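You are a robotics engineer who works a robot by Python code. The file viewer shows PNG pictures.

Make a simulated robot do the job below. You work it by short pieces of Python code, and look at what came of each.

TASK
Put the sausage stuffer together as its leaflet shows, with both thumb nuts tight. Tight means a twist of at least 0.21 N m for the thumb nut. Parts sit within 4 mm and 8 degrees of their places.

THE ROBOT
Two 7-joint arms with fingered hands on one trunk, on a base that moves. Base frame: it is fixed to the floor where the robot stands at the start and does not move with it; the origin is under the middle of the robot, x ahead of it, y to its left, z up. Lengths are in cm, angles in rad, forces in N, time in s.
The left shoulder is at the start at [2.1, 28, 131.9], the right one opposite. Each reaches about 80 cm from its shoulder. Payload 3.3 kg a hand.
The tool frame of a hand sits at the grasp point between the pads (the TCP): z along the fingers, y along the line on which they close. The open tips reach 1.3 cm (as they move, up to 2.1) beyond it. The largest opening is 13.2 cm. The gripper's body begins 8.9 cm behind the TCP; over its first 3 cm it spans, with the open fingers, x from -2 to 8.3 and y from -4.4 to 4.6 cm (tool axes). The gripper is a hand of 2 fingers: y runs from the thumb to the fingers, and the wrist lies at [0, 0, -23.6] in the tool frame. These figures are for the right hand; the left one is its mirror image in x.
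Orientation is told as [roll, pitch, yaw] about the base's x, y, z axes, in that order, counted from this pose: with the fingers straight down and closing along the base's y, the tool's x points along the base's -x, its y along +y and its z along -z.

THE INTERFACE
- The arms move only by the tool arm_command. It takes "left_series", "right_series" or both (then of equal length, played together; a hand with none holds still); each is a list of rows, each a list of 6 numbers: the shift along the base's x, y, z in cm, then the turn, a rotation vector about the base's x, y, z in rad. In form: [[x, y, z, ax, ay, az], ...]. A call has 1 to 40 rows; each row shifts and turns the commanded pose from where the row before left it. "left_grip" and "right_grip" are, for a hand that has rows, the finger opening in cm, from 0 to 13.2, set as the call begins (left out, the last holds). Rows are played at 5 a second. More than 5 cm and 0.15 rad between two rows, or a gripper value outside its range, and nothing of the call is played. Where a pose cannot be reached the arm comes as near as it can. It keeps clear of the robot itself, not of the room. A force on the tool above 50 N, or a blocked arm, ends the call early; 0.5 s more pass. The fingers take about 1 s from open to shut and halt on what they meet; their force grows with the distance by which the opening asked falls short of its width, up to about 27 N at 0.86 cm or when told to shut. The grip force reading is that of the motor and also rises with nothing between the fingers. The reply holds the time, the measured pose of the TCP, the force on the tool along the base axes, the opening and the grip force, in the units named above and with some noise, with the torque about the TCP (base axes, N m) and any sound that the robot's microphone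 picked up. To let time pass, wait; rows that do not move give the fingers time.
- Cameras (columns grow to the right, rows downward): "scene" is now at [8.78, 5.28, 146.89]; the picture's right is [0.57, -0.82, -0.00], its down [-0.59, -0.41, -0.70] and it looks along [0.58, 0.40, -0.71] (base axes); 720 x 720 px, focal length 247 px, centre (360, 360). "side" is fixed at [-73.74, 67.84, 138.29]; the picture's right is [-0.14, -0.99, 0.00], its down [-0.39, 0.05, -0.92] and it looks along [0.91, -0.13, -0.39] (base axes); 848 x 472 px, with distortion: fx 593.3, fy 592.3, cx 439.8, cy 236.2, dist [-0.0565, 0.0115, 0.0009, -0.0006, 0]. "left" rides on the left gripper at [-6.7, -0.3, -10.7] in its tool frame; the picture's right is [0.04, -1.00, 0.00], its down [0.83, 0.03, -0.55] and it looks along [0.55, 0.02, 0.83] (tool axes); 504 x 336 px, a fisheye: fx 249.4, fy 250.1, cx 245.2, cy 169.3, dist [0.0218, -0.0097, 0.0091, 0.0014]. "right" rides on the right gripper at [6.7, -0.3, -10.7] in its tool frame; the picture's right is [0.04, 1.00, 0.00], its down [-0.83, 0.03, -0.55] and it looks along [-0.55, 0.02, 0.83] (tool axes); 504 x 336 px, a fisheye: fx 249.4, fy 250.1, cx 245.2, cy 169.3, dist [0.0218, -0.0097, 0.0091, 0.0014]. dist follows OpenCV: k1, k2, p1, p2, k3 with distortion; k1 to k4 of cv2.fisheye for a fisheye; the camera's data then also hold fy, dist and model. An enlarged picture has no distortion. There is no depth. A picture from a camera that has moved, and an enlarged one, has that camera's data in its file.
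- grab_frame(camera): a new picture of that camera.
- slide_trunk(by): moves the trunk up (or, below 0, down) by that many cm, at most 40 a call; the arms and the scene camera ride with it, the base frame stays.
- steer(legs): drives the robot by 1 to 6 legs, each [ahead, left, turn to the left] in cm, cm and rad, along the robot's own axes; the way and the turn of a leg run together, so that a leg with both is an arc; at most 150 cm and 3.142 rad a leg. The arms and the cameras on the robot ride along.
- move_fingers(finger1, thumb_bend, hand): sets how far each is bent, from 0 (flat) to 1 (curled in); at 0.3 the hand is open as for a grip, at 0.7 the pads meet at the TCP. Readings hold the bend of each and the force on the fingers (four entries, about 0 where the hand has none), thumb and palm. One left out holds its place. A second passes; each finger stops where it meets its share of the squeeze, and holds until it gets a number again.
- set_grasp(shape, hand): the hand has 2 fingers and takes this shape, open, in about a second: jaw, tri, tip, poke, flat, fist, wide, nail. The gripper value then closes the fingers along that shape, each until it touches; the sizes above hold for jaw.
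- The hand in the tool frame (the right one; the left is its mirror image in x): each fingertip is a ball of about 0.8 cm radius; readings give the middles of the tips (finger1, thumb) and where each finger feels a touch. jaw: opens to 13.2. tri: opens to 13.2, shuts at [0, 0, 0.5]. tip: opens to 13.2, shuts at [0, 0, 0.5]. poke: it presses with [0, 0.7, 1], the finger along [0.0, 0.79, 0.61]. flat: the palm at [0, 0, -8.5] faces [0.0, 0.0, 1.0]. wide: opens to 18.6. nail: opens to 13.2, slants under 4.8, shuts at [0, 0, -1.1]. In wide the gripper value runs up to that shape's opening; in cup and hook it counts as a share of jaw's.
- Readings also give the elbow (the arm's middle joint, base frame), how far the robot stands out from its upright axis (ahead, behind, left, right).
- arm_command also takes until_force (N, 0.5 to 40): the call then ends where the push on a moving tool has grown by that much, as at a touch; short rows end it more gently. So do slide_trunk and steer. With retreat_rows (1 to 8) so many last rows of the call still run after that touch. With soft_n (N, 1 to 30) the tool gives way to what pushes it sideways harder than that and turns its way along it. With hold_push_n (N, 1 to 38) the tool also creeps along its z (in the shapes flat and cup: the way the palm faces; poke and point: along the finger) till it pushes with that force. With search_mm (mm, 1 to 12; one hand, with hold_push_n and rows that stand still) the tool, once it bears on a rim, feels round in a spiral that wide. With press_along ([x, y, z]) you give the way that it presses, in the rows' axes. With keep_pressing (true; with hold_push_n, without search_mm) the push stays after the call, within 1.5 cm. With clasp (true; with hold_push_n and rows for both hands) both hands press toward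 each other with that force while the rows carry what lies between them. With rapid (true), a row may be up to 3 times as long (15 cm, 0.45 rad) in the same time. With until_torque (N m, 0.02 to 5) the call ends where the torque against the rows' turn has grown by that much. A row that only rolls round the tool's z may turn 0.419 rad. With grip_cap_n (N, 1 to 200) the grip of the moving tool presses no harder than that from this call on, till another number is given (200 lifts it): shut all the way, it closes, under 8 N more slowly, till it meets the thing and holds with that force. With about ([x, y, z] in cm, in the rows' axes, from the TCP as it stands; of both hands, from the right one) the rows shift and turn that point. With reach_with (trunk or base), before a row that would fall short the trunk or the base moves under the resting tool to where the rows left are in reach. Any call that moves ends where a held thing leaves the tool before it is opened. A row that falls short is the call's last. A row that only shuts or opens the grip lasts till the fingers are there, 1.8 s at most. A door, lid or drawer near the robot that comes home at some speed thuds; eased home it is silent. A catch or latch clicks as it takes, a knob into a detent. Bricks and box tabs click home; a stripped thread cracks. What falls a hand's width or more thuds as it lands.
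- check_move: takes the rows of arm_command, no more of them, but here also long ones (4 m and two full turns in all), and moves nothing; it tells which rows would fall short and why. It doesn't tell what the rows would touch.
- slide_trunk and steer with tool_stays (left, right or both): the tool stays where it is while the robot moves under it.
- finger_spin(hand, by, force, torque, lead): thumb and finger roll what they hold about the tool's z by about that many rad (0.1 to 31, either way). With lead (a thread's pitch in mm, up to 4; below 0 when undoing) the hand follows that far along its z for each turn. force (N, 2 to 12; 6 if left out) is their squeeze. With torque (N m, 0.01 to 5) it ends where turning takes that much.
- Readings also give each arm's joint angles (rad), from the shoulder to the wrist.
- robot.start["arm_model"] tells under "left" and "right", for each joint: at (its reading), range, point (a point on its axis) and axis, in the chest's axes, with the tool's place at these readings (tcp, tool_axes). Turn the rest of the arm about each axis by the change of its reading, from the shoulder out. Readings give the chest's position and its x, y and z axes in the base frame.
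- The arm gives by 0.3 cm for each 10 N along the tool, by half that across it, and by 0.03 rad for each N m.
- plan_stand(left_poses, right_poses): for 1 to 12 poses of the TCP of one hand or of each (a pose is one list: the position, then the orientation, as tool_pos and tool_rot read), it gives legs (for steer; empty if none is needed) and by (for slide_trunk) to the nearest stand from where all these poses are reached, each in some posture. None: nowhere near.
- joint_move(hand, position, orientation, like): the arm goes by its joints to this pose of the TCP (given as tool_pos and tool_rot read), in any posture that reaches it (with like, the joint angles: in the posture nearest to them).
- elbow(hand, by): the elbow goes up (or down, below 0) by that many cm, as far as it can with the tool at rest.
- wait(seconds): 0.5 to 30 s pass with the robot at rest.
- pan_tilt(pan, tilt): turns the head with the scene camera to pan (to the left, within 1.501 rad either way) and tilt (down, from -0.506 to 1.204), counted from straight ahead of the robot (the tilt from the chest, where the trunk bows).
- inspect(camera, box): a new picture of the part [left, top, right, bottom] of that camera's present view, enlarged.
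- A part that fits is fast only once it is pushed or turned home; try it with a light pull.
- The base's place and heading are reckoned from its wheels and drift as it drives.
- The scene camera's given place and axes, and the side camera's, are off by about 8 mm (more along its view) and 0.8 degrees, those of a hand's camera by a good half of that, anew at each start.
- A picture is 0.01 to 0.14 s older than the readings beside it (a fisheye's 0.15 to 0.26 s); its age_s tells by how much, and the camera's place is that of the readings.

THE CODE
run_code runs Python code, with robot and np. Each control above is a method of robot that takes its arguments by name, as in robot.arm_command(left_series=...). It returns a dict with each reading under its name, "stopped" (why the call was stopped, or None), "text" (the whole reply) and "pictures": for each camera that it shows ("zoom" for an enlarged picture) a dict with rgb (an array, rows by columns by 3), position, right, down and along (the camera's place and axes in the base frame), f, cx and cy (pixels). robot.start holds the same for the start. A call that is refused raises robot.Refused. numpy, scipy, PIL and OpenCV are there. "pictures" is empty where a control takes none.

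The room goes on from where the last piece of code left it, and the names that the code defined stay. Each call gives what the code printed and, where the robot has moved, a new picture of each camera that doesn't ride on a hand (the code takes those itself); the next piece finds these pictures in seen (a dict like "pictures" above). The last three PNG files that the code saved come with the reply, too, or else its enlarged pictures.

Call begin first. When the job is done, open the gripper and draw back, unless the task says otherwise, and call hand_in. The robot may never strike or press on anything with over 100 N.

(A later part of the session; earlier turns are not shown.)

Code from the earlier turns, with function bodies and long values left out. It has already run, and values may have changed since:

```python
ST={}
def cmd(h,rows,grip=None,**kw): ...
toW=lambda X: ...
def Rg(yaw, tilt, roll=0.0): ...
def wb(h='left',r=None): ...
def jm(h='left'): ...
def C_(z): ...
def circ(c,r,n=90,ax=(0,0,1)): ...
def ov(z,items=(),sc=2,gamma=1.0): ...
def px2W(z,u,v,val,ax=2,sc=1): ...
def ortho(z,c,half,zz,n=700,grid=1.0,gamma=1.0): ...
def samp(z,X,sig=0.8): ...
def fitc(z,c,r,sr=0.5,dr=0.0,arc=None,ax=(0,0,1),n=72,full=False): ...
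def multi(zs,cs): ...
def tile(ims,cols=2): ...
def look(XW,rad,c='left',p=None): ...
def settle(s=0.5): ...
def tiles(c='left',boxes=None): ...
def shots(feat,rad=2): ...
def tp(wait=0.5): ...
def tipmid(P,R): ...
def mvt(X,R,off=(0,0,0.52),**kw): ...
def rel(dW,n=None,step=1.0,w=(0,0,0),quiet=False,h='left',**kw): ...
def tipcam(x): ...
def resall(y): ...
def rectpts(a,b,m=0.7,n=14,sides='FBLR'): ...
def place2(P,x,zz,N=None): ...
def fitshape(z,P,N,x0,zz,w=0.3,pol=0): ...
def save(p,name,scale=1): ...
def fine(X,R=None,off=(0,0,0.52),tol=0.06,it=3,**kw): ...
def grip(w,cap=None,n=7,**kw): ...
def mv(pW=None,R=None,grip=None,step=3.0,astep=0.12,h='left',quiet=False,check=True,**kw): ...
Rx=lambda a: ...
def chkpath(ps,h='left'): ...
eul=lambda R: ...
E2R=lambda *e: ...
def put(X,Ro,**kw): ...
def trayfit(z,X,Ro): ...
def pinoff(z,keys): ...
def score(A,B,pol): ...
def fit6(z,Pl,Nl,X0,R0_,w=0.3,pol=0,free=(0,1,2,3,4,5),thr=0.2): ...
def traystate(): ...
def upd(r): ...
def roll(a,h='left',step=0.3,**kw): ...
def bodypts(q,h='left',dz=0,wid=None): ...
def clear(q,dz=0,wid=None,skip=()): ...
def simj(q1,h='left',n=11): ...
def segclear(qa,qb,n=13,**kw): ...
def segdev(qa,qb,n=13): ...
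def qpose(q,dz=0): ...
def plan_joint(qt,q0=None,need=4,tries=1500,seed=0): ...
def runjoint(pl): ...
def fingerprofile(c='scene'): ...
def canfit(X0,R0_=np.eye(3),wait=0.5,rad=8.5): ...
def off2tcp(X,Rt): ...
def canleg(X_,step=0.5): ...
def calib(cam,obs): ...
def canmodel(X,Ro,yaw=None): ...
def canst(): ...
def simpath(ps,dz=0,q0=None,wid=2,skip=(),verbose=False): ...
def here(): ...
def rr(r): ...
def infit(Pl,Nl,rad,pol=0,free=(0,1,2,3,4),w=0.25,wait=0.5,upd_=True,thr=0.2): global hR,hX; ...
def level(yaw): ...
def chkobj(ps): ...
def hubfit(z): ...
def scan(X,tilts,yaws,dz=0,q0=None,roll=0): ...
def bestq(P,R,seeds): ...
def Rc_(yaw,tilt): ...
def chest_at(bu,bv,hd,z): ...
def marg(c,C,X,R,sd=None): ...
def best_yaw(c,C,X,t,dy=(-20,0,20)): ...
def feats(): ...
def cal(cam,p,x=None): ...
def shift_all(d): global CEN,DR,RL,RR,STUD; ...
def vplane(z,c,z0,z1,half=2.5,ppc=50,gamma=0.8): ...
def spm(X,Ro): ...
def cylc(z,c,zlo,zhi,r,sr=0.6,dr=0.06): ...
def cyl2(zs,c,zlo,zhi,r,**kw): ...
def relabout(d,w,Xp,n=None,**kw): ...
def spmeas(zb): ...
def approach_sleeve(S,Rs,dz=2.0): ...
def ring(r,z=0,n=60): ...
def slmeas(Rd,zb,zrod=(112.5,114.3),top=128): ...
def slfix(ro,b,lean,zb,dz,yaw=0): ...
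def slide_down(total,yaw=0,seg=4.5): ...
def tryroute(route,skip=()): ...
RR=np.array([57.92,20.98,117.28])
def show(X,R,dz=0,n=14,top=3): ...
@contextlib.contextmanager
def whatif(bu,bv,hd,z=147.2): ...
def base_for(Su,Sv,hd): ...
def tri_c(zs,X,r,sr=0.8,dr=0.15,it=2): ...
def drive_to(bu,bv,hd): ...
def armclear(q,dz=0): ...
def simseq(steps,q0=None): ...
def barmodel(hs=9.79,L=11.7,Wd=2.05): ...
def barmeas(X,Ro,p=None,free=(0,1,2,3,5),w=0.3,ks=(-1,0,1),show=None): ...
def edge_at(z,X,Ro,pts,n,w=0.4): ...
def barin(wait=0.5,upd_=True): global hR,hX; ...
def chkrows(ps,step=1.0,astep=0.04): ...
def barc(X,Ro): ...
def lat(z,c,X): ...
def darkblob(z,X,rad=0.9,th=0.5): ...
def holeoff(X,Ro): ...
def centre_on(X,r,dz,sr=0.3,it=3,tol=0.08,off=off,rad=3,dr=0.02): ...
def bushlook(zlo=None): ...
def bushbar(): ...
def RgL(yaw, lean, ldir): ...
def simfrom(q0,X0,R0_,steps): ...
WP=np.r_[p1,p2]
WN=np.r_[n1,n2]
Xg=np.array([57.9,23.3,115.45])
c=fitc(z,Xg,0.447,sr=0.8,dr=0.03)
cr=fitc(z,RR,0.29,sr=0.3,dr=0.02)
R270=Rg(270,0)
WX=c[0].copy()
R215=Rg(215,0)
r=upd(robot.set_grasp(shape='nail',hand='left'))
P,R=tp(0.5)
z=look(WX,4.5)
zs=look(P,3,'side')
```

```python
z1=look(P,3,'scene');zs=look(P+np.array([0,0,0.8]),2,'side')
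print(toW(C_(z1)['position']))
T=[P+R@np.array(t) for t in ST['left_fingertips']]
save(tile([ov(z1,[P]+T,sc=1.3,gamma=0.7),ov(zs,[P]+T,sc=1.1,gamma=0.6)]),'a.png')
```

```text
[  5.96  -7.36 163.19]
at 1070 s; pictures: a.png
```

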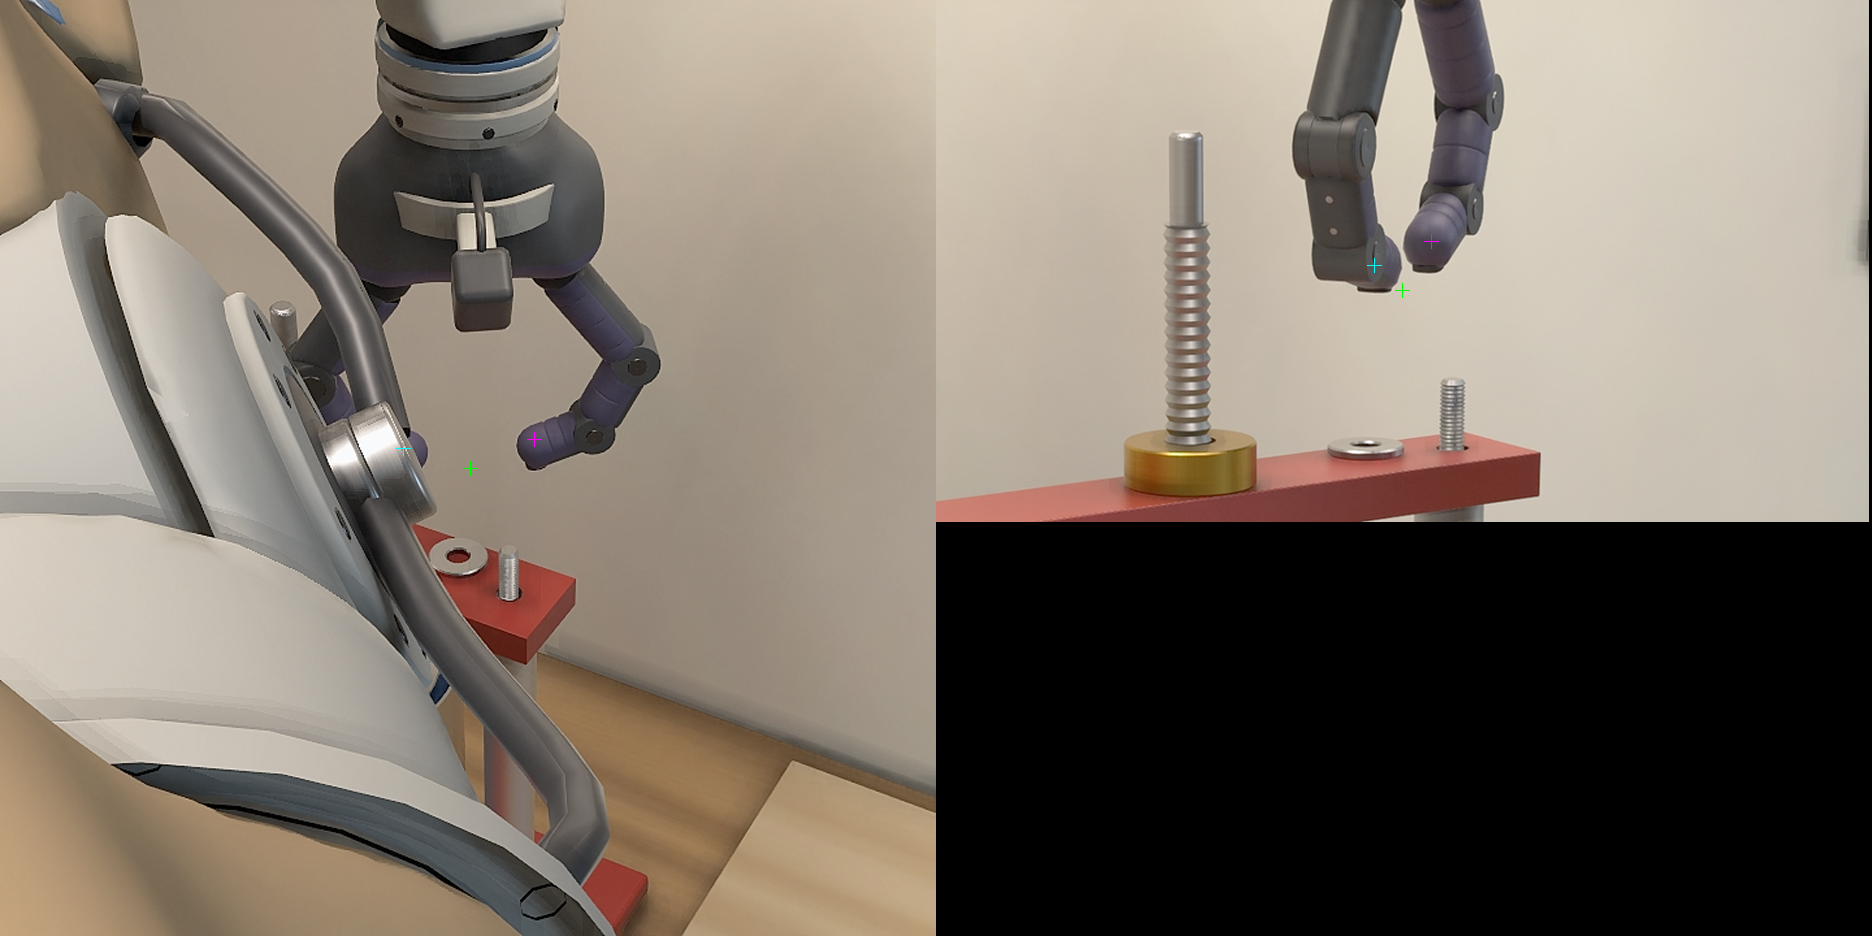

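```python
offn=np.array([0.0,-0.04,-0.17])
mvt(WX+[0,0,2.6],R215,off=offn,step=0.6)
def wfit(X,rad=3.0,free=(0,1),w=0.25):
    P,R=tp(0.5);z=look(X,rad);X2,Ro,n=fit6(z,WP,WN,X,np.eye(3),w=w,free=free);print('washer',X2,n,'tool',R.T@(X2-P));return z,X2,P,R
z,WX,P,R=wfit(WX)
rel(WX+[0,0,1.0]-(P+R@offn),step=0.4,until_force=2.5)
z,WX,P,R=wfit(WX);z1=look(P,3,'scene');zs=look(P,2,'side')
save(tile([ov(z,[WP+WX],sc=1.5),ov(z1,[],sc=1.05,gamma=0.7),ov(zs,[],sc=1.0,gamma=0.7)]),'a.png')
```

```text
t 1071.6 W [ 58.41  23.46 117.89] roll,tilt,yaw [   0.29    0.06 -145.02] F [-0.9 -0.5  0. ] M [ 0.02 -0.01  0.03] w 3.4 gf 0.0 stop: None
washer [ 58.61  23.47 115.45] 66 tool [-0.05  0.11  2.4 ]
t 1073.2 W [ 58.7   23.41 116.34] roll,tilt,yaw [   0.17    0.11 -144.84] F [-0.2  0.1 -0.2] M [-0.02 -0.01 -0.01] w 3.4 gf 0.1 stop: None
washer [ 58.59  23.26 115.45] 43 tool [-0.13 -0.07  0.87]
at 1074 s; pictures: scene, side, a.png
```

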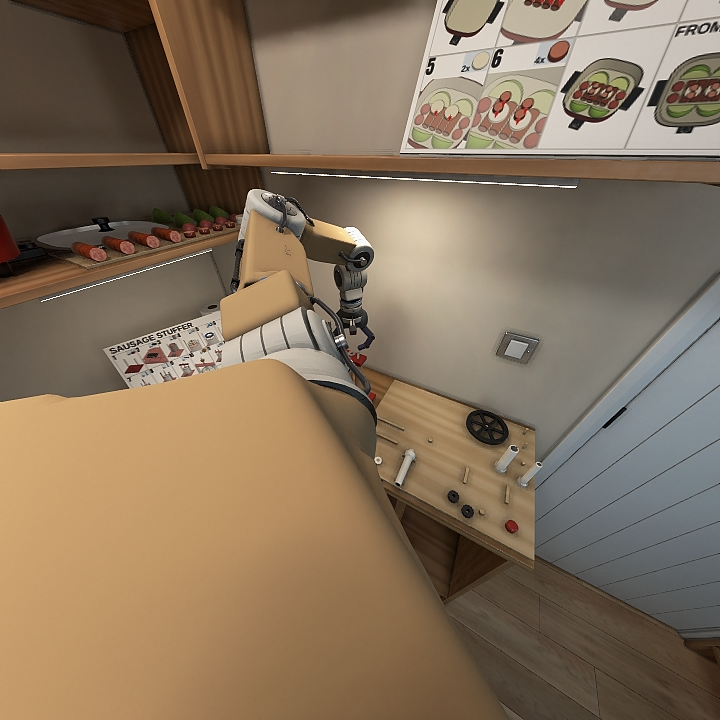

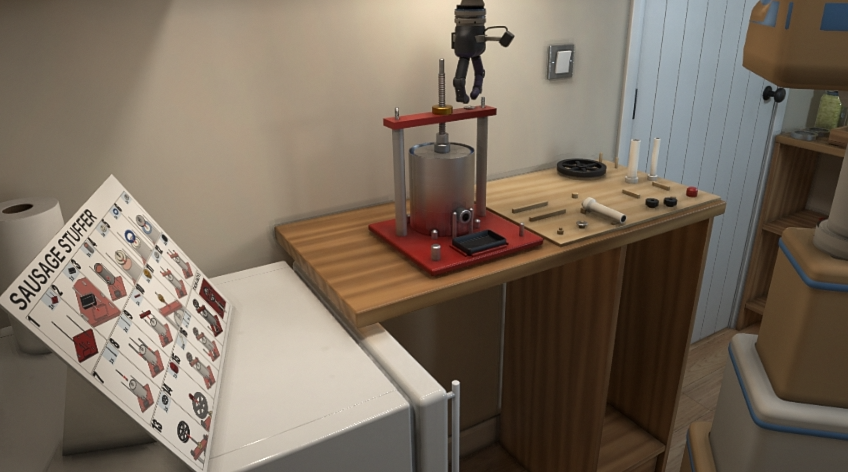

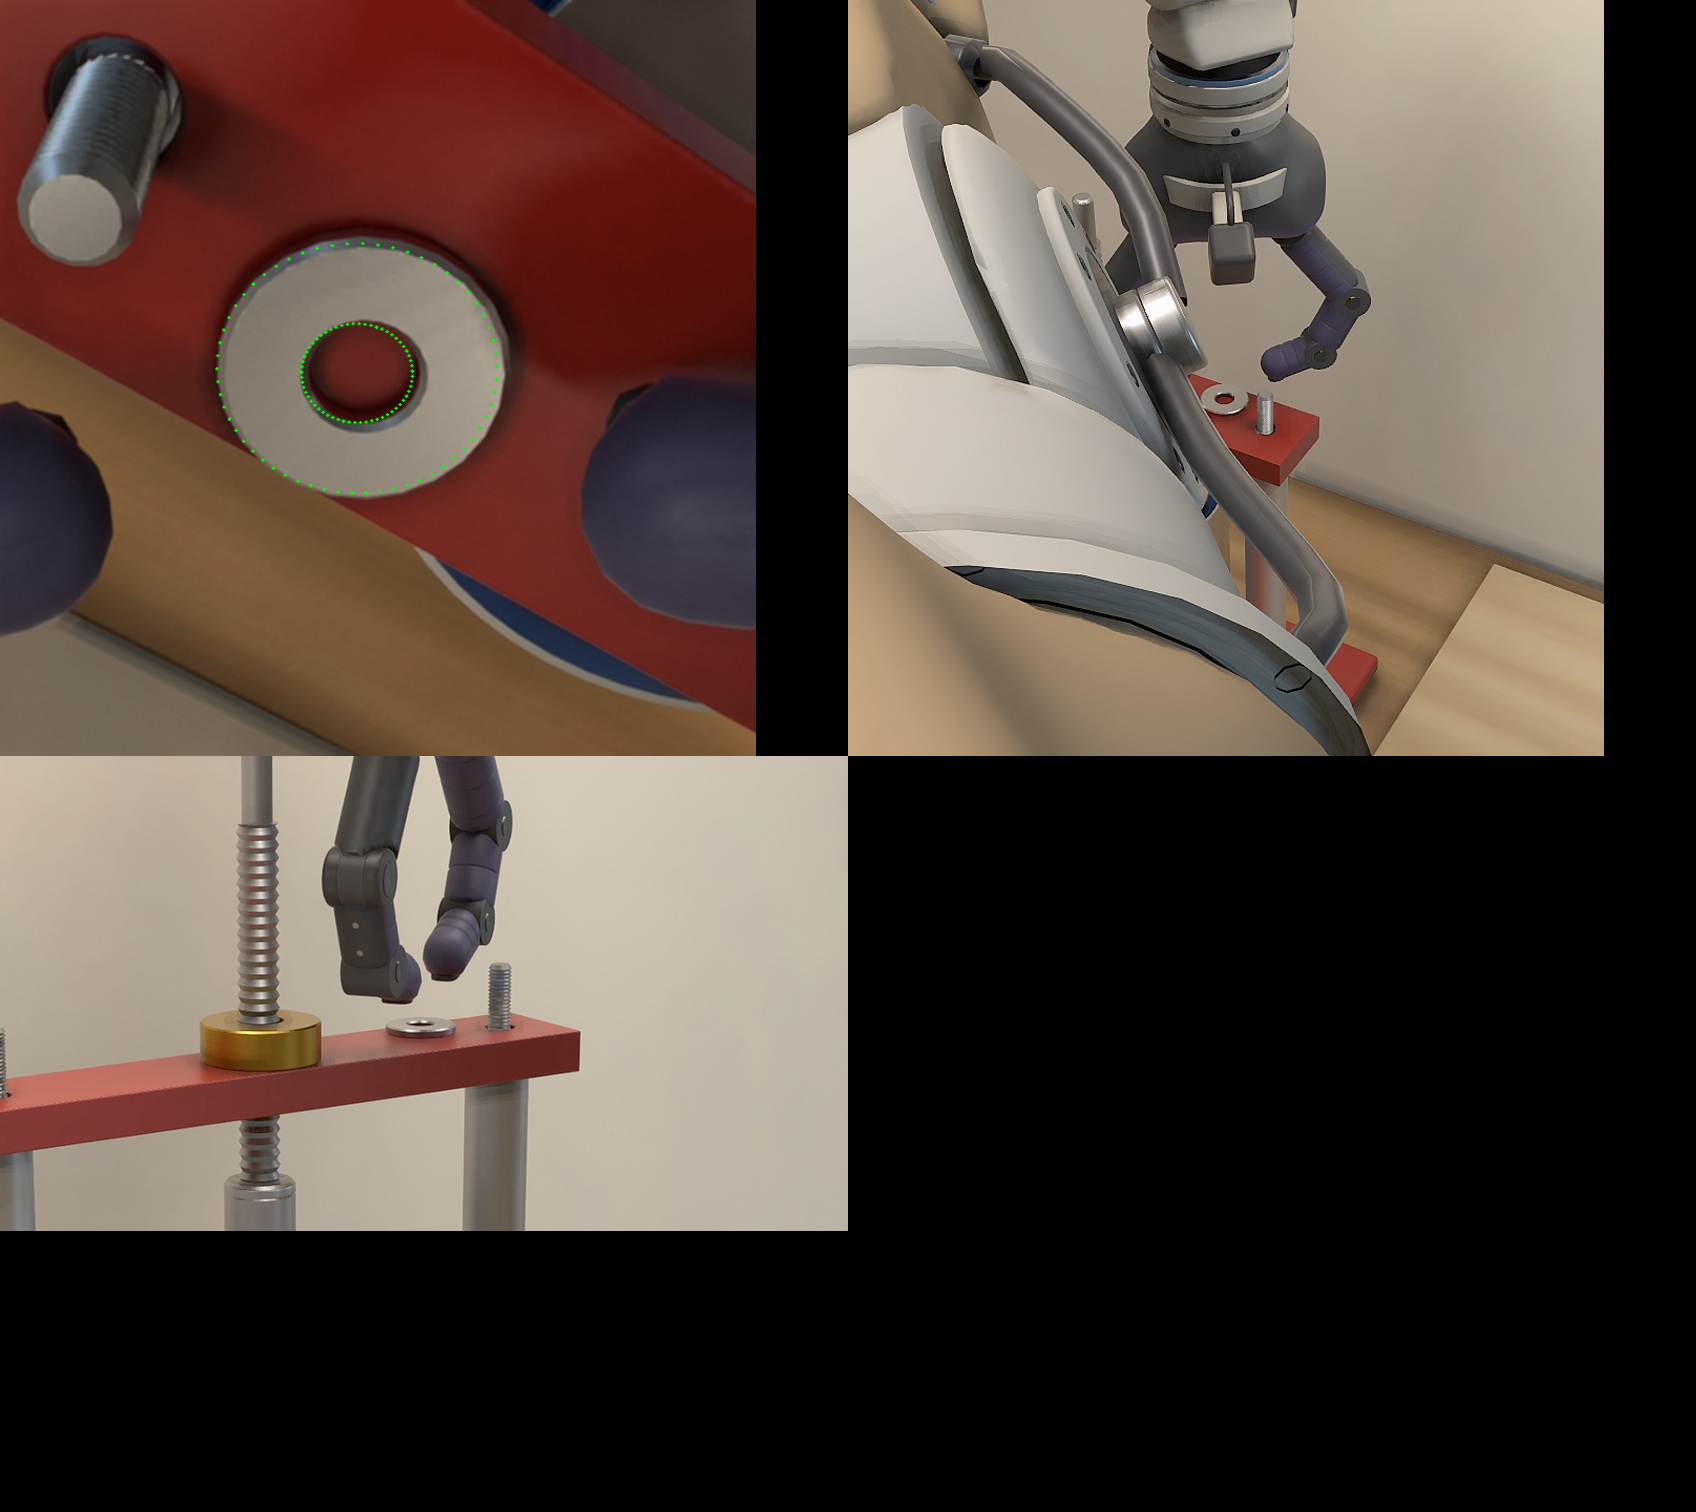

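```python
R211=Rg(211,0)
WP2=np.r_[circ([0,0,0],1.125,72),circ([0,0,0],0.52,48)];WN2=np.r_[circ([0,0,0],1,72),circ([0,0,0],1,48)]
def wfit(X,rad=3.0,free=(0,1),w=0.15):
    P,R=tp(0.5);z=look(X,rad);X2,Ro,n=fit6(z,WP2,WN2,X,np.eye(3),w=w,free=free);print('washer',X2,n,'tool',R.T@(X2-P));return z,X2,P,R
WX=np.array([58.57,23.32,115.45])
mvt(WX+[0,0,0.55],R211,off=offn,grip=3.0,step=0.3,astep=0.03,until_force=2.5)
z,WX,P,R=wfit(WX)
d=WX+[0,0,0.0]-(P+R@offn);rel(d,step=0.2,until_force=2.5)
z,WX,P,R=wfit(WX);zs=look(P,2,'side');print(ST['left_fingertips'])
save(tile([ov(z,[WP2+WX],sc=1.5),ov(zs,[],sc=1.2,gamma=0.7)]),'a.png')
```

```text
t 1074.9 W [ 58.41  23.3  115.82] roll,tilt,yaw [   0.06   -0.   -148.68] F [ 0.7 -0.2  0.4] M [-0.07  0.01  0.  ] w 2.97 gf 0.0 stop: None
washer [ 58.53  23.31 115.45] 37 tool [-0.07 -0.07  0.29]
t 1076.4 W [ 58.35  23.3  115.24] roll,tilt,yaw [  -0.06   -0.   -148.68] F [0.6 0.1 0.6] M [ 0.01  0.02 -0.01] w 2.97 gf 0.1 stop: None
washer [ 58.4   23.38 115.45] 92 tool [ 0.17 -0.08 -0.04]
[[-0.03, 2.38, -1.07], [-0.03, -2.28, -1.09]]
at 1077 s; pictures: scene, side, a.png
```

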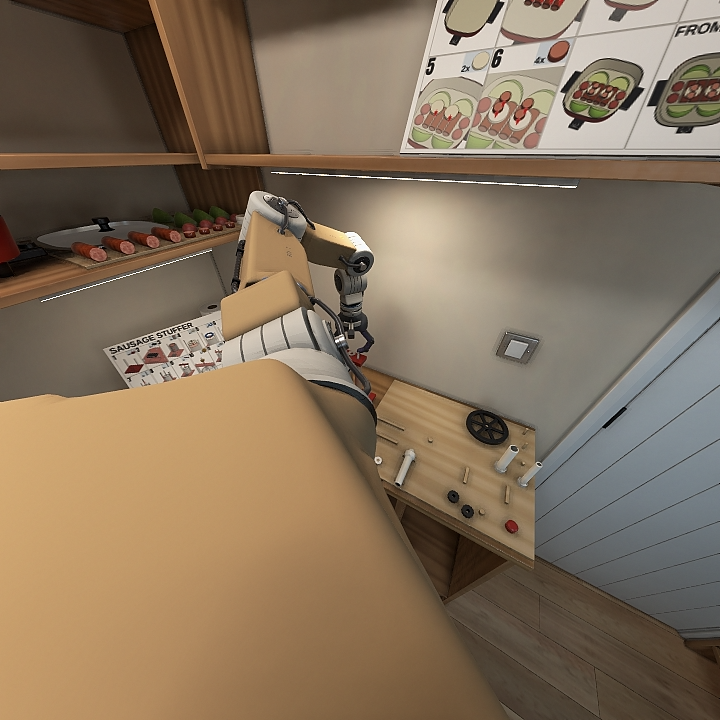

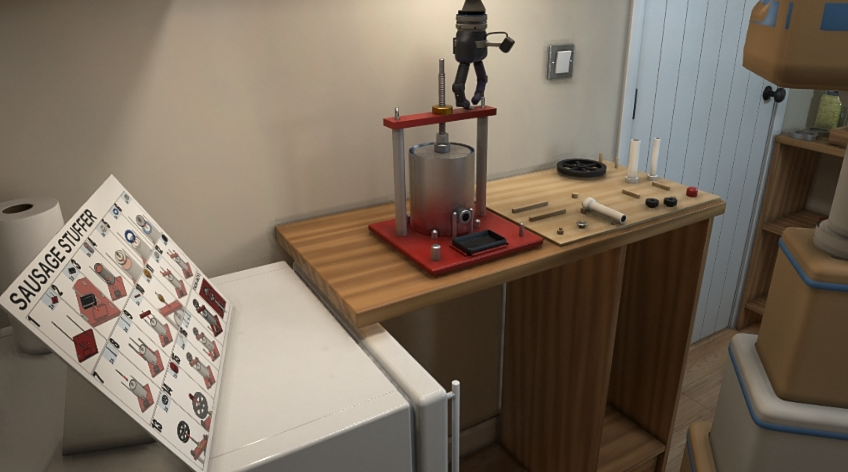

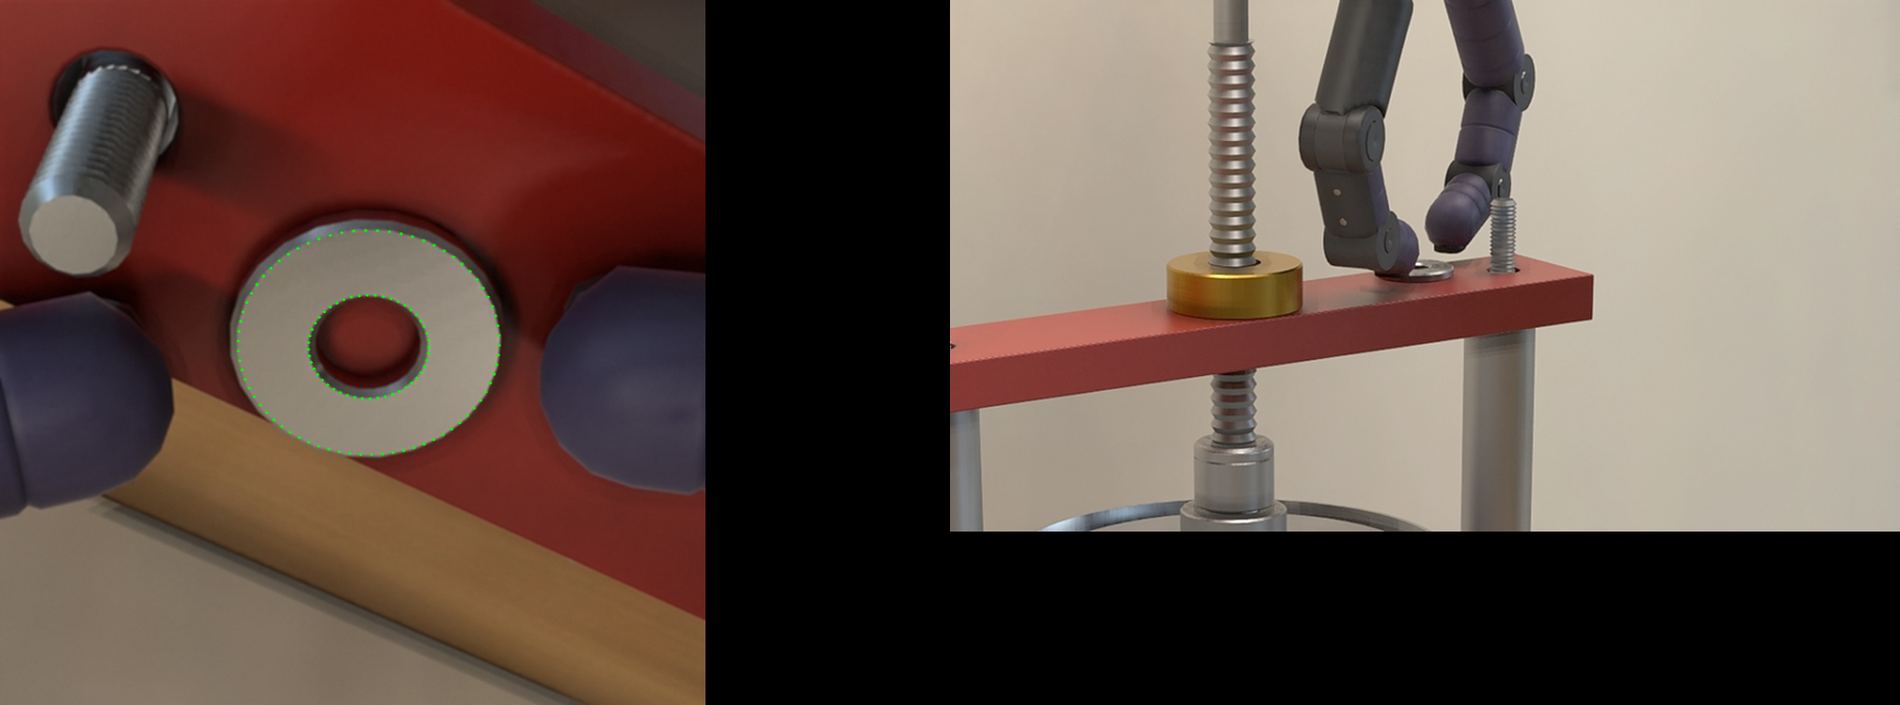

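```python
rel(R@np.array([0.15,-0.08,0]),n=2)
r=rel([0,0,-0.8],step=0.08,until_force=1.8)
z,WX,P,R=wfit(WX,free=(0,1,2));zs=look(P,2,'side');print(ST['left_fingertips'],ST.get('left_touch'),ST['left_finger forces']);wb('left')
save(tile([ov(z,[WP2+WX],sc=1.5),ov(zs,[],sc=1.2,gamma=0.7)]),'a.png')
```

```text
t 1077.6 W [ 58.33  23.37 115.48] roll,tilt,yaw [   0.06   -0.   -148.68] F [ 0.2  0.6 -0.3] M [0.02 0.02 0.  ] w 2.97 gf 0.2 stop: None
t 1079.8 W [ 58.48  23.43 114.94] roll,tilt,yaw [  -0.06   -0.   -148.68] F [ 0.   0.  -0.2] M [-0.02  0.04  0.05] w 3.02 gf 0.0 stop: stopped in row 9 (left hand): the force on the tool changed by as much as was asked; the commanded pose now lies on the row's line, as far along as the tool got
washer [ 58.45  23.27 115.39] 107 tool [-0.01 -0.04 -0.54]
[[-0.03, 2.38, -1.07], [0.05, -2.45, -1.15]] None [0.1, 0.0, 0.0, 0.0, 0.0, 0.1]
t 1080.3 W [ 58.48  23.43 114.94] roll,tilt,yaw [  -0.06   -0.   -148.68] F [ 0.2  0.4 -0.5] M [0.04 0.01 0.01] w 3.02 gf 0.0 stop: None
at 1080 s; pictures: scene, side, a.png
```

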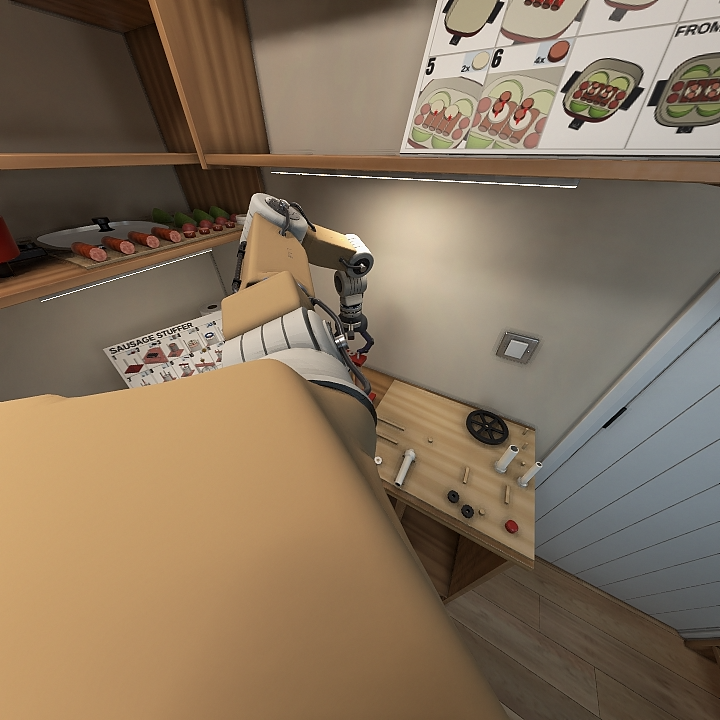

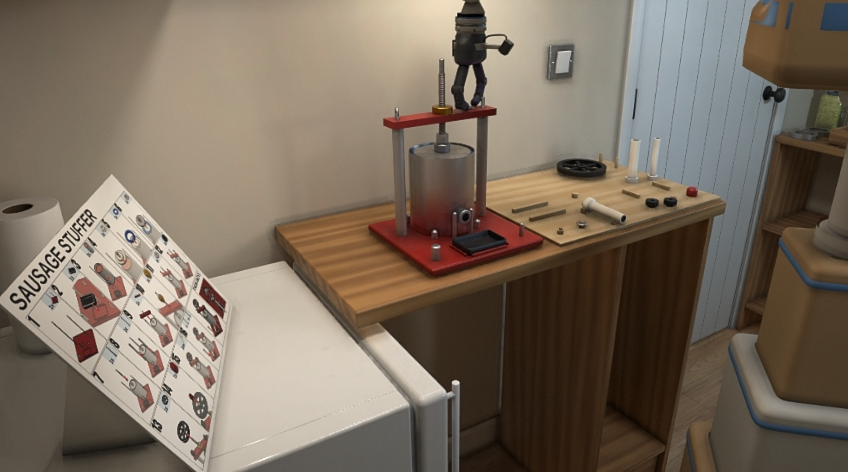

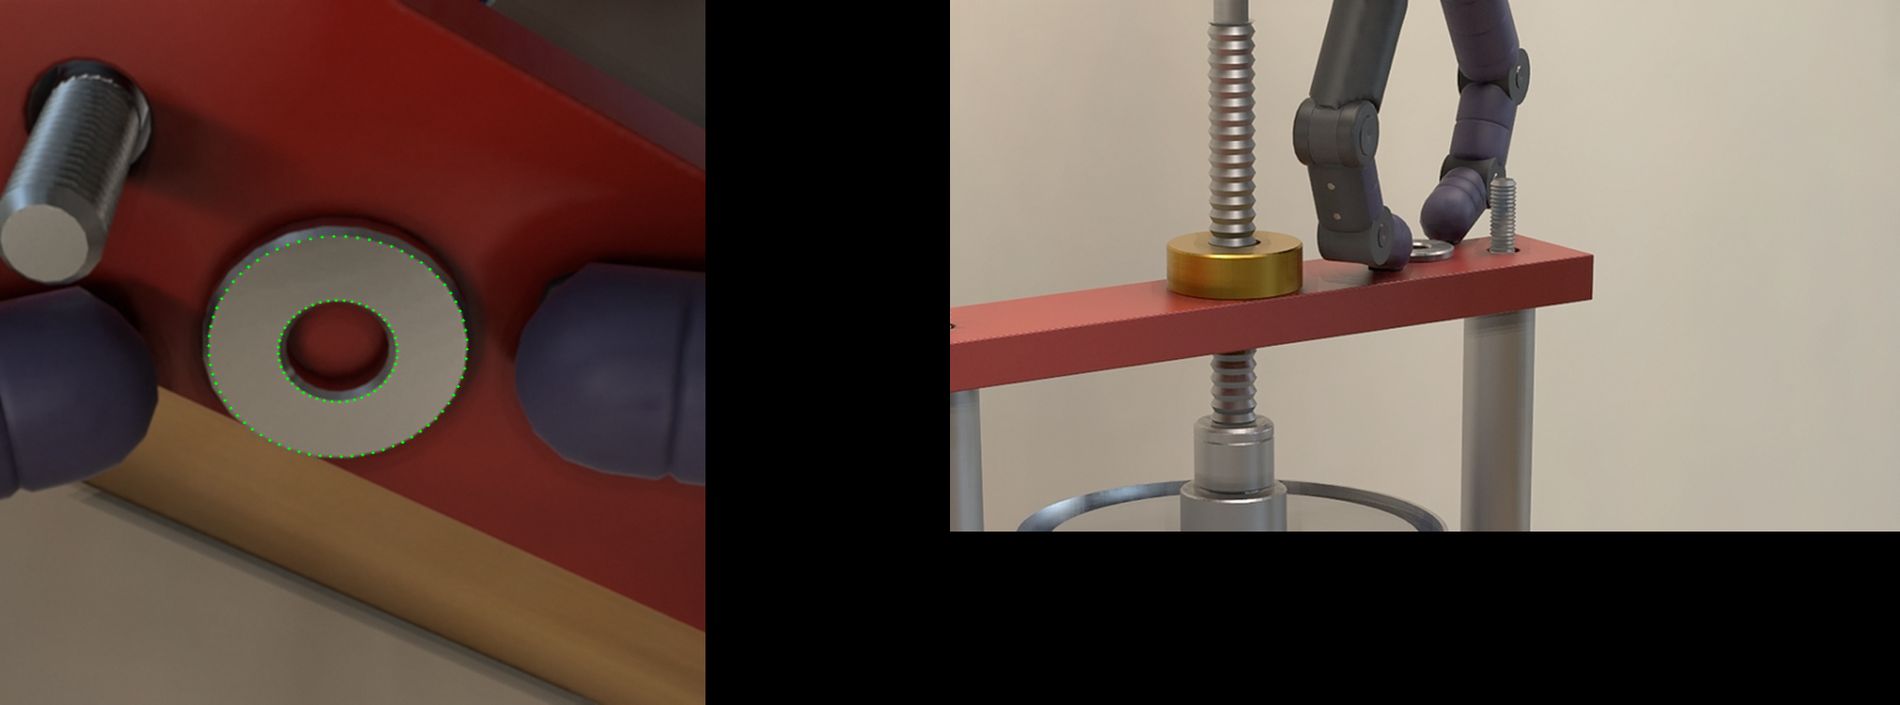

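```python
r=cmd('left',[[0]*6]*5,hold_push_n=3);wb('left',r);print(r['left_fingertips'],r.get('left_touch'),r['left_finger forces'])
r=cmd('left',[[0]*6]*12,0.0,hold_push_n=3,grip_cap_n=5);wb('left',r);print(r['left_fingertips'],r.get('left_touch'),r['left_finger forces'])
z,WX,P,R=wfit(WX,free=(0,1,2));zs=look(P,2,'side');wb('left');print(ST['left_fingertips'],ST.get('left_touch'))
save(tile([ov(z,[WP2+WX],sc=1.5),ov(zs,[],sc=1.2,gamma=0.7)]),'a.png')
```

```text
t 1081.5 W [ 58.48  23.48 114.9 ] roll,tilt,yaw [  -0.06   -0.   -148.68] F [0.6 0.4 3.2] M [ 0.03  0.01 -0.01] w 3.05 gf 0.0 stop: None
[[-0.03, 2.38, -1.07], [-0.08, -2.31, -1.15]] [[-0.16, 1.79, -0.33], [0.03, -2.36, -0.31]] [1.5, 0.0, 0.1, 0.0, 2.3, 0.0]
t 1084.1 W [ 58.47  23.45 114.97] roll,tilt,yaw [  -0.06   -0.   -148.68] F [-0.4 -0.4  2.8] M [-0.01 -0.02 -0.03] w 1.82 gf 4.9 stop: None
[[-0.03, 1.53, -1.09], [0.01, -1.92, -1.23]] [[0.05, 1.08, -0.47], [-0.07, -1.31, -0.47]] [4.3, 0.1, 0.1, 0.1, 4.1, 0.0]
washer [ 58.14  23.2  115.83] 69 tool [-0.32 -0.11 -0.96]
t 1084.6 W [ 58.47  23.45 114.97] roll,tilt,yaw [  -0.06   -0.   -148.68] F [-0.1  0.7  2.9] M [ 0.01  0.01 -0.03] w 1.82 gf 5.3 stop: None
[[-0.03, 1.53, -1.09], [0.01, -1.92, -1.23]] [[0.13, 1.09, -0.48], [-0.04, -1.3, -0.5]]
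at 1085 s; pictures: scene, side, a.png
```

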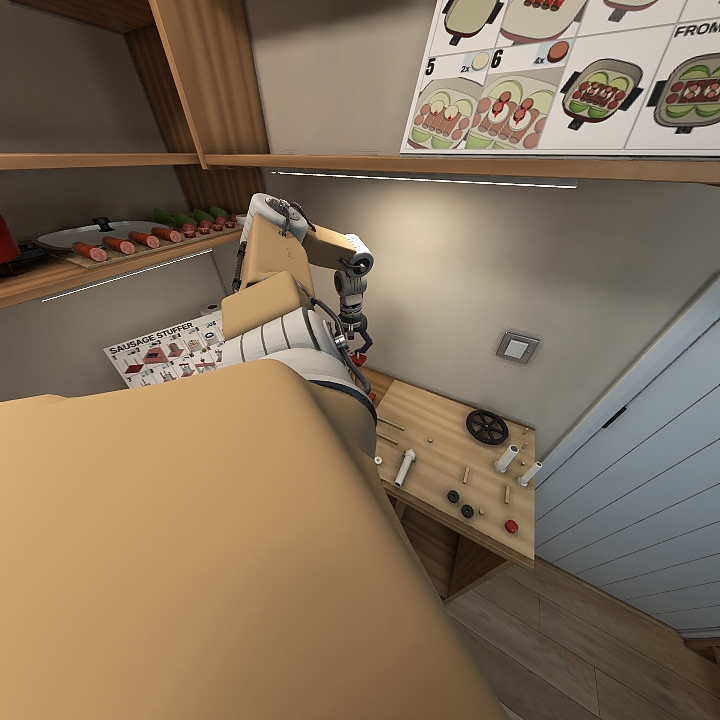

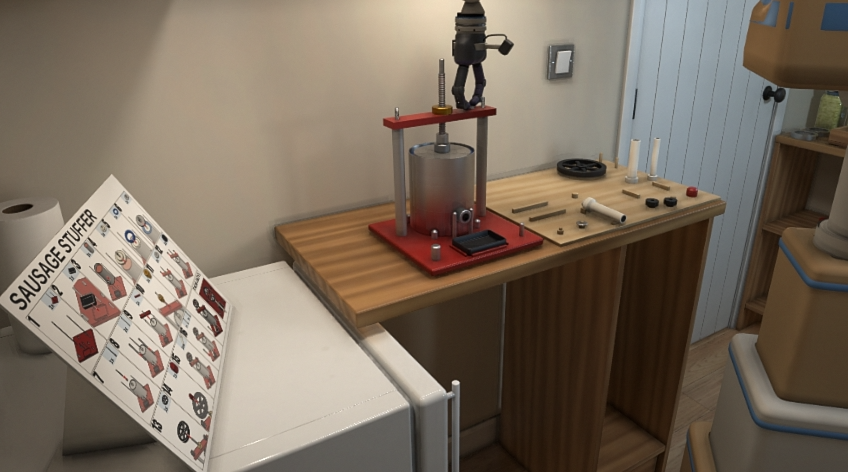

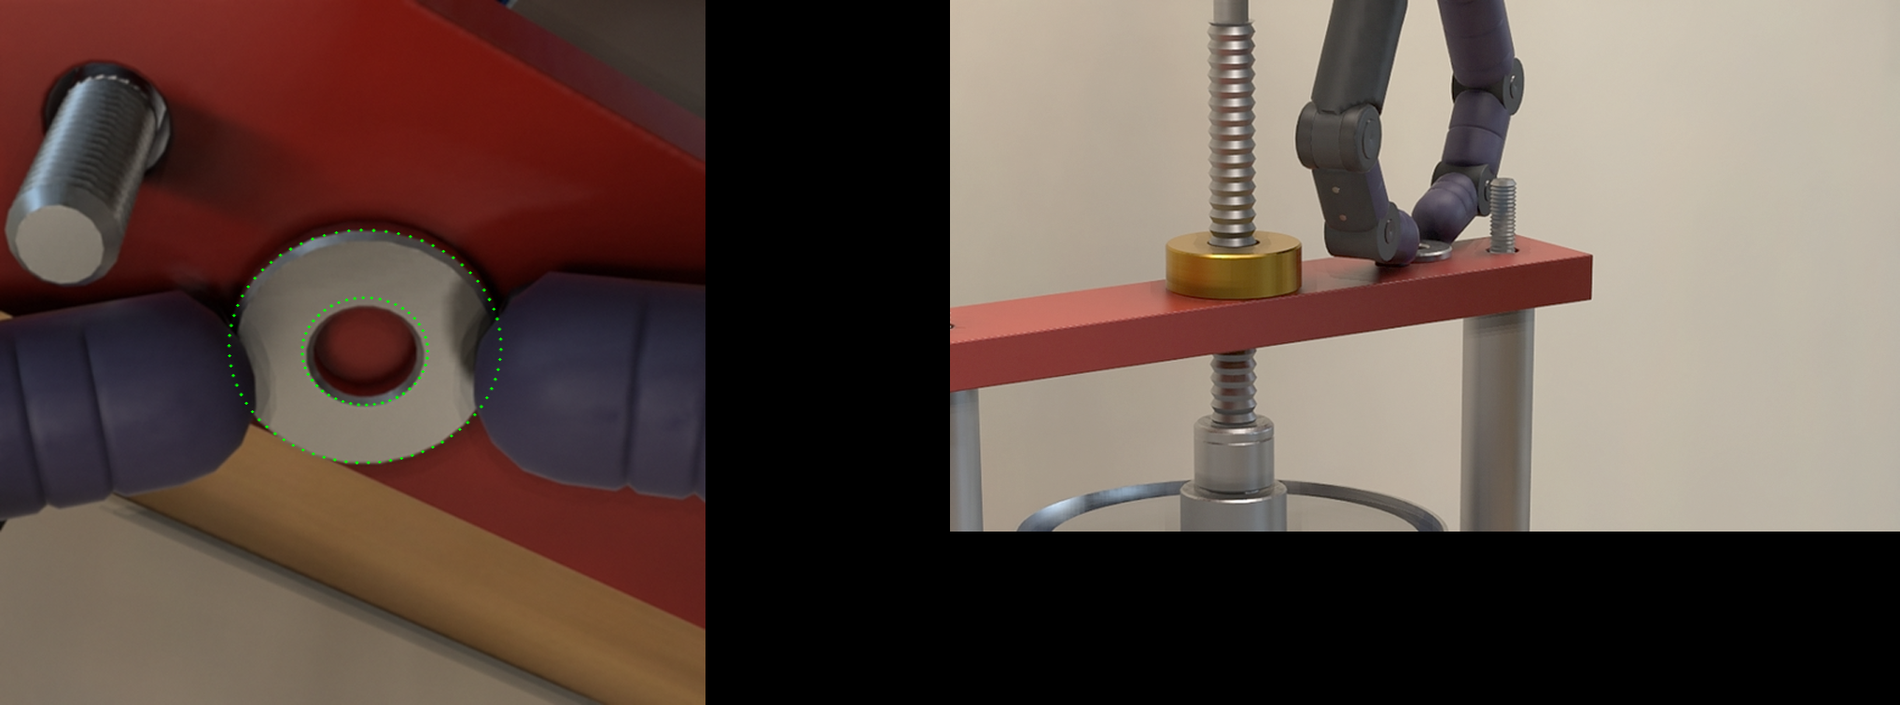

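```python
r=rel([0,0,0.9],n=2)
hX=np.array([0.0,-0.1,-0.54]);P,R=tp(0.5);hR=R.T
z,X,Ro=infit(WP2,WN2,3.0,free=(0,1,2),w=0.15);zs=look(P,2,'side');wb('left');print(ST['left_fingertips'],ST.get('left_touch'))
save(tile([ov(z,[WP2@Ro.T+X],sc=1.5),ov(zs,[],sc=1.2,gamma=0.7)]),'a.png')
```

```text
t 1085.4 W [ 58.47  23.42 115.67] roll,tilt,yaw [  -0.06   -0.   -148.68] F [-0.3  0.5 -0.3] M [-0.04  0.02  0.  ] w 1.7 gf 4.7 stop: None
1086.4 obj [ 58.54  23.51 115.99] [-0.   -0.01 -0.  ] 81 / 120 in hand [ 0.01 -0.09 -0.42] F [-0.8  0.6  0.5] [[0.1, 1.08, -0.34], [-0.12, -1.4, -0.43]]
t 1086.4 W [ 58.49  23.41 115.65] roll,tilt,yaw [  -0.06   -0.   -148.68] F [-0.8  0.6  0.5] M [-0.01 -0.01  0.  ] w 1.7 gf 4.6 stop: None
[[-0.03, 1.53, -1.09], [-0.02, -1.81, -1.02]] [[0.1, 1.08, -0.34], [-0.12, -1.4, -0.43]]
at 1086 s; pictures: scene, side, a.png
```

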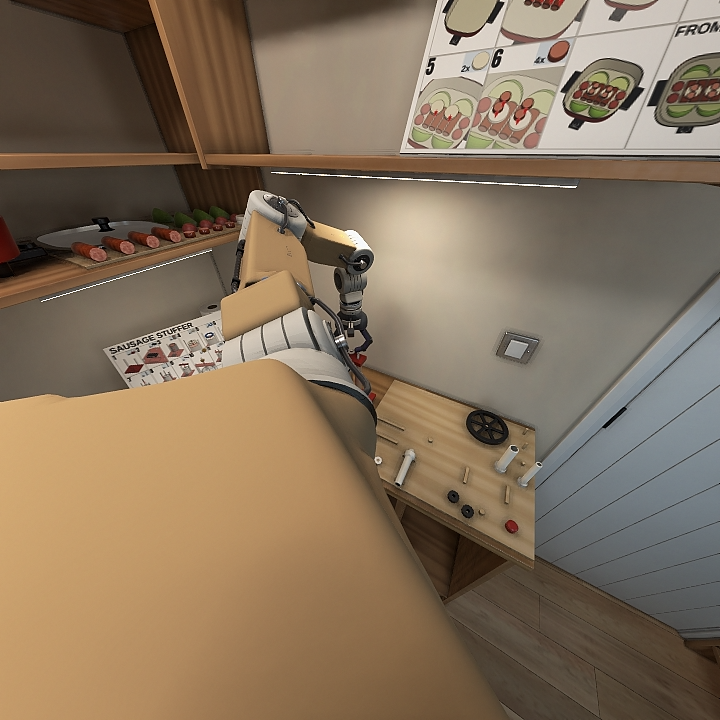

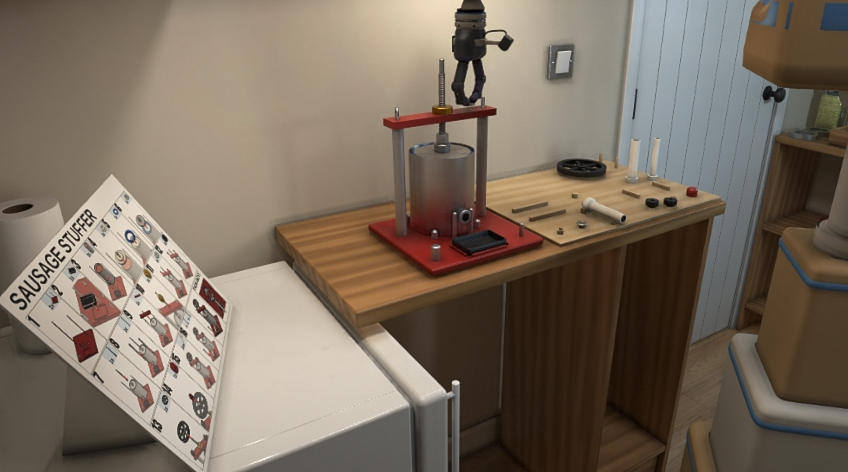

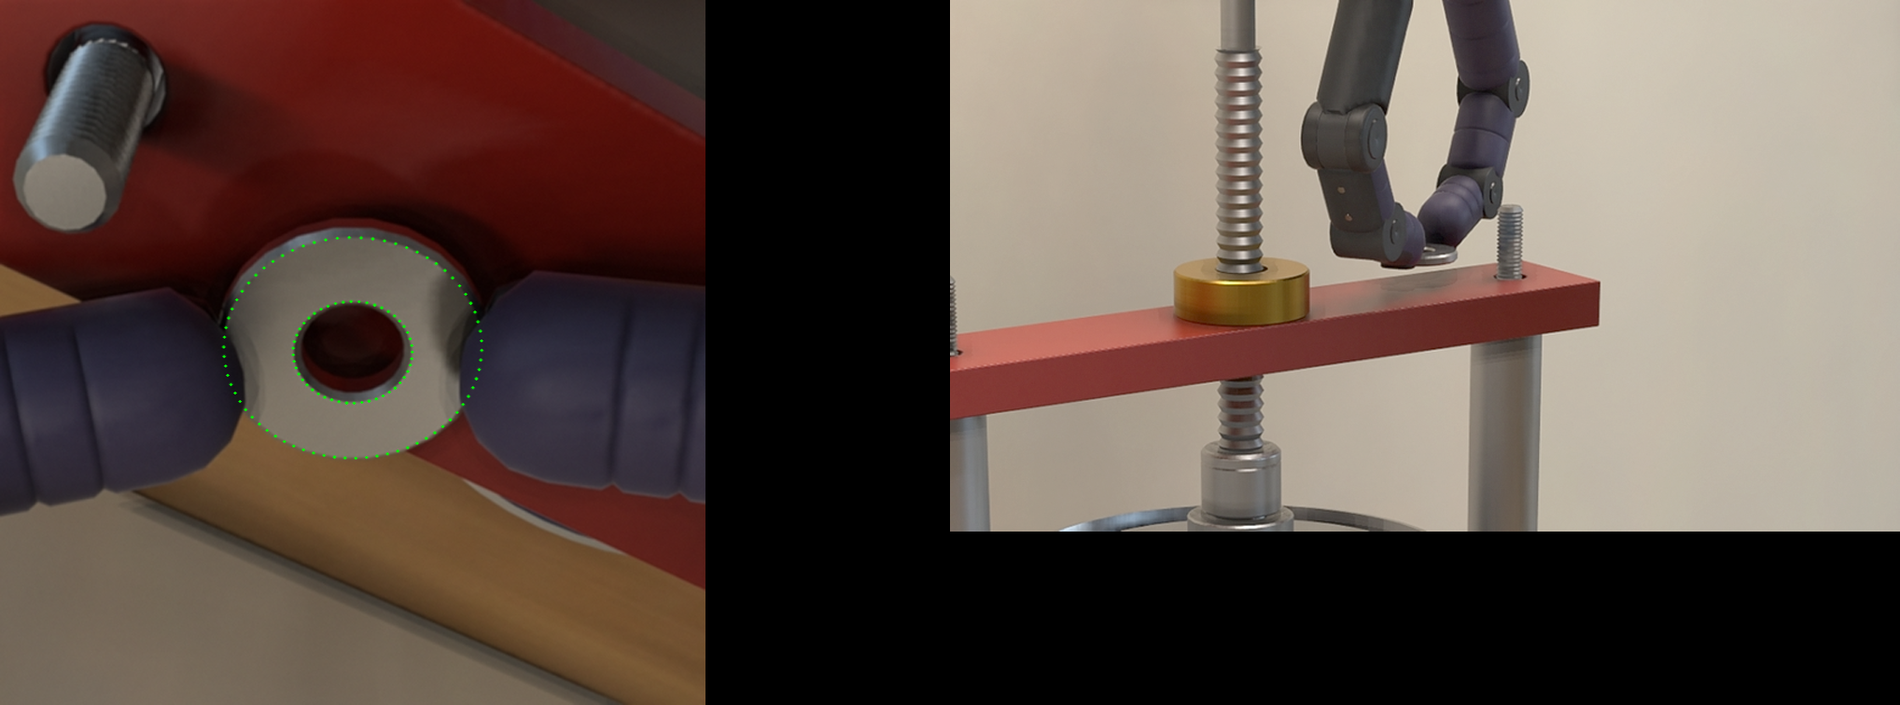

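```python
cr=fitc(z,RR,0.29,sr=0.3,dr=0.02);print('rod',cr)
RRm=cr[0].copy()
rel([0,0,2.0],n=3)
P,R=tp(0.5);z=look(RRm,3);cr=fitc(z,RRm,0.29,sr=0.3,dr=0.02);print('rod',cr,'tool',R.T@(cr[0]-P),'P',P)
d=cr[0]+[0,0,0.6]-(P+R@hX);print(d)
rel(d,step=0.6,until_force=2.0)
z,X,Ro=infit(WP2,WN2,3.0,free=(0,1,2),w=0.15);zs=look(X,2,'side');z1=look(X,2,'scene');wb('left');print(ST['left_fingertips'],ST.get('left_touch'))
save(tile([ov(z,[WP2@Ro.T+X,circ(cr[0],0.29,24)],sc=1.5),ov(zs,[],sc=1.2,gamma=0.7),ov(z1,[],sc=1.05,gamma=0.7)]),'a.png')
```

```text
rod (array([ 57.66,  20.69, 117.28]), 0.293, 60)
t 1087.3 W [ 58.41  23.51 117.92] roll,tilt,yaw [   0.06   -0.   -148.68] F [ 0.2  0.4 -0.3] M [ 0.    0.   -0.02] w 1.74 gf 5.1 stop: None
rod (array([ 57.71,  20.72, 117.28]), 0.295, 54) tool [-2.11  1.96  0.45] P [ 58.5   23.48 117.74]
[-0.75 -2.85 -0.28]
t 1089.4 W [ 57.58  20.5  117.28] roll,tilt,yaw [  -0.06   -0.   -148.68] F [0.  0.3 0.2] M [-0.   -0.01 -0.03] w 1.74 gf 4.9 stop: None
1089.9 obj [ 57.81  20.68 117.75] [-0.07 -0.03 -0.03] 94 / 120 in hand [ 0.03 -0.09 -0.4 ] F [0.3 0.5 0.6] [[0.23, 1.11, -0.37], [-0.16, -1.28, -0.34]]
t 1089.9 W [ 57.58  20.53 117.29] roll,tilt,yaw [  -0.06   -0.   -148.68] F [0.3 0.5 0.6] M [ 0.01 -0.02 -0.02] w 1.74 gf 5.3 stop: None
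[[-0.03, 1.53, -1.09], [-0.02, -1.81, -1.02]] [[0.23, 1.11, -0.37], [-0.16, -1.28, -0.34]]
at 1090 s; pictures: scene, side, a.png
```

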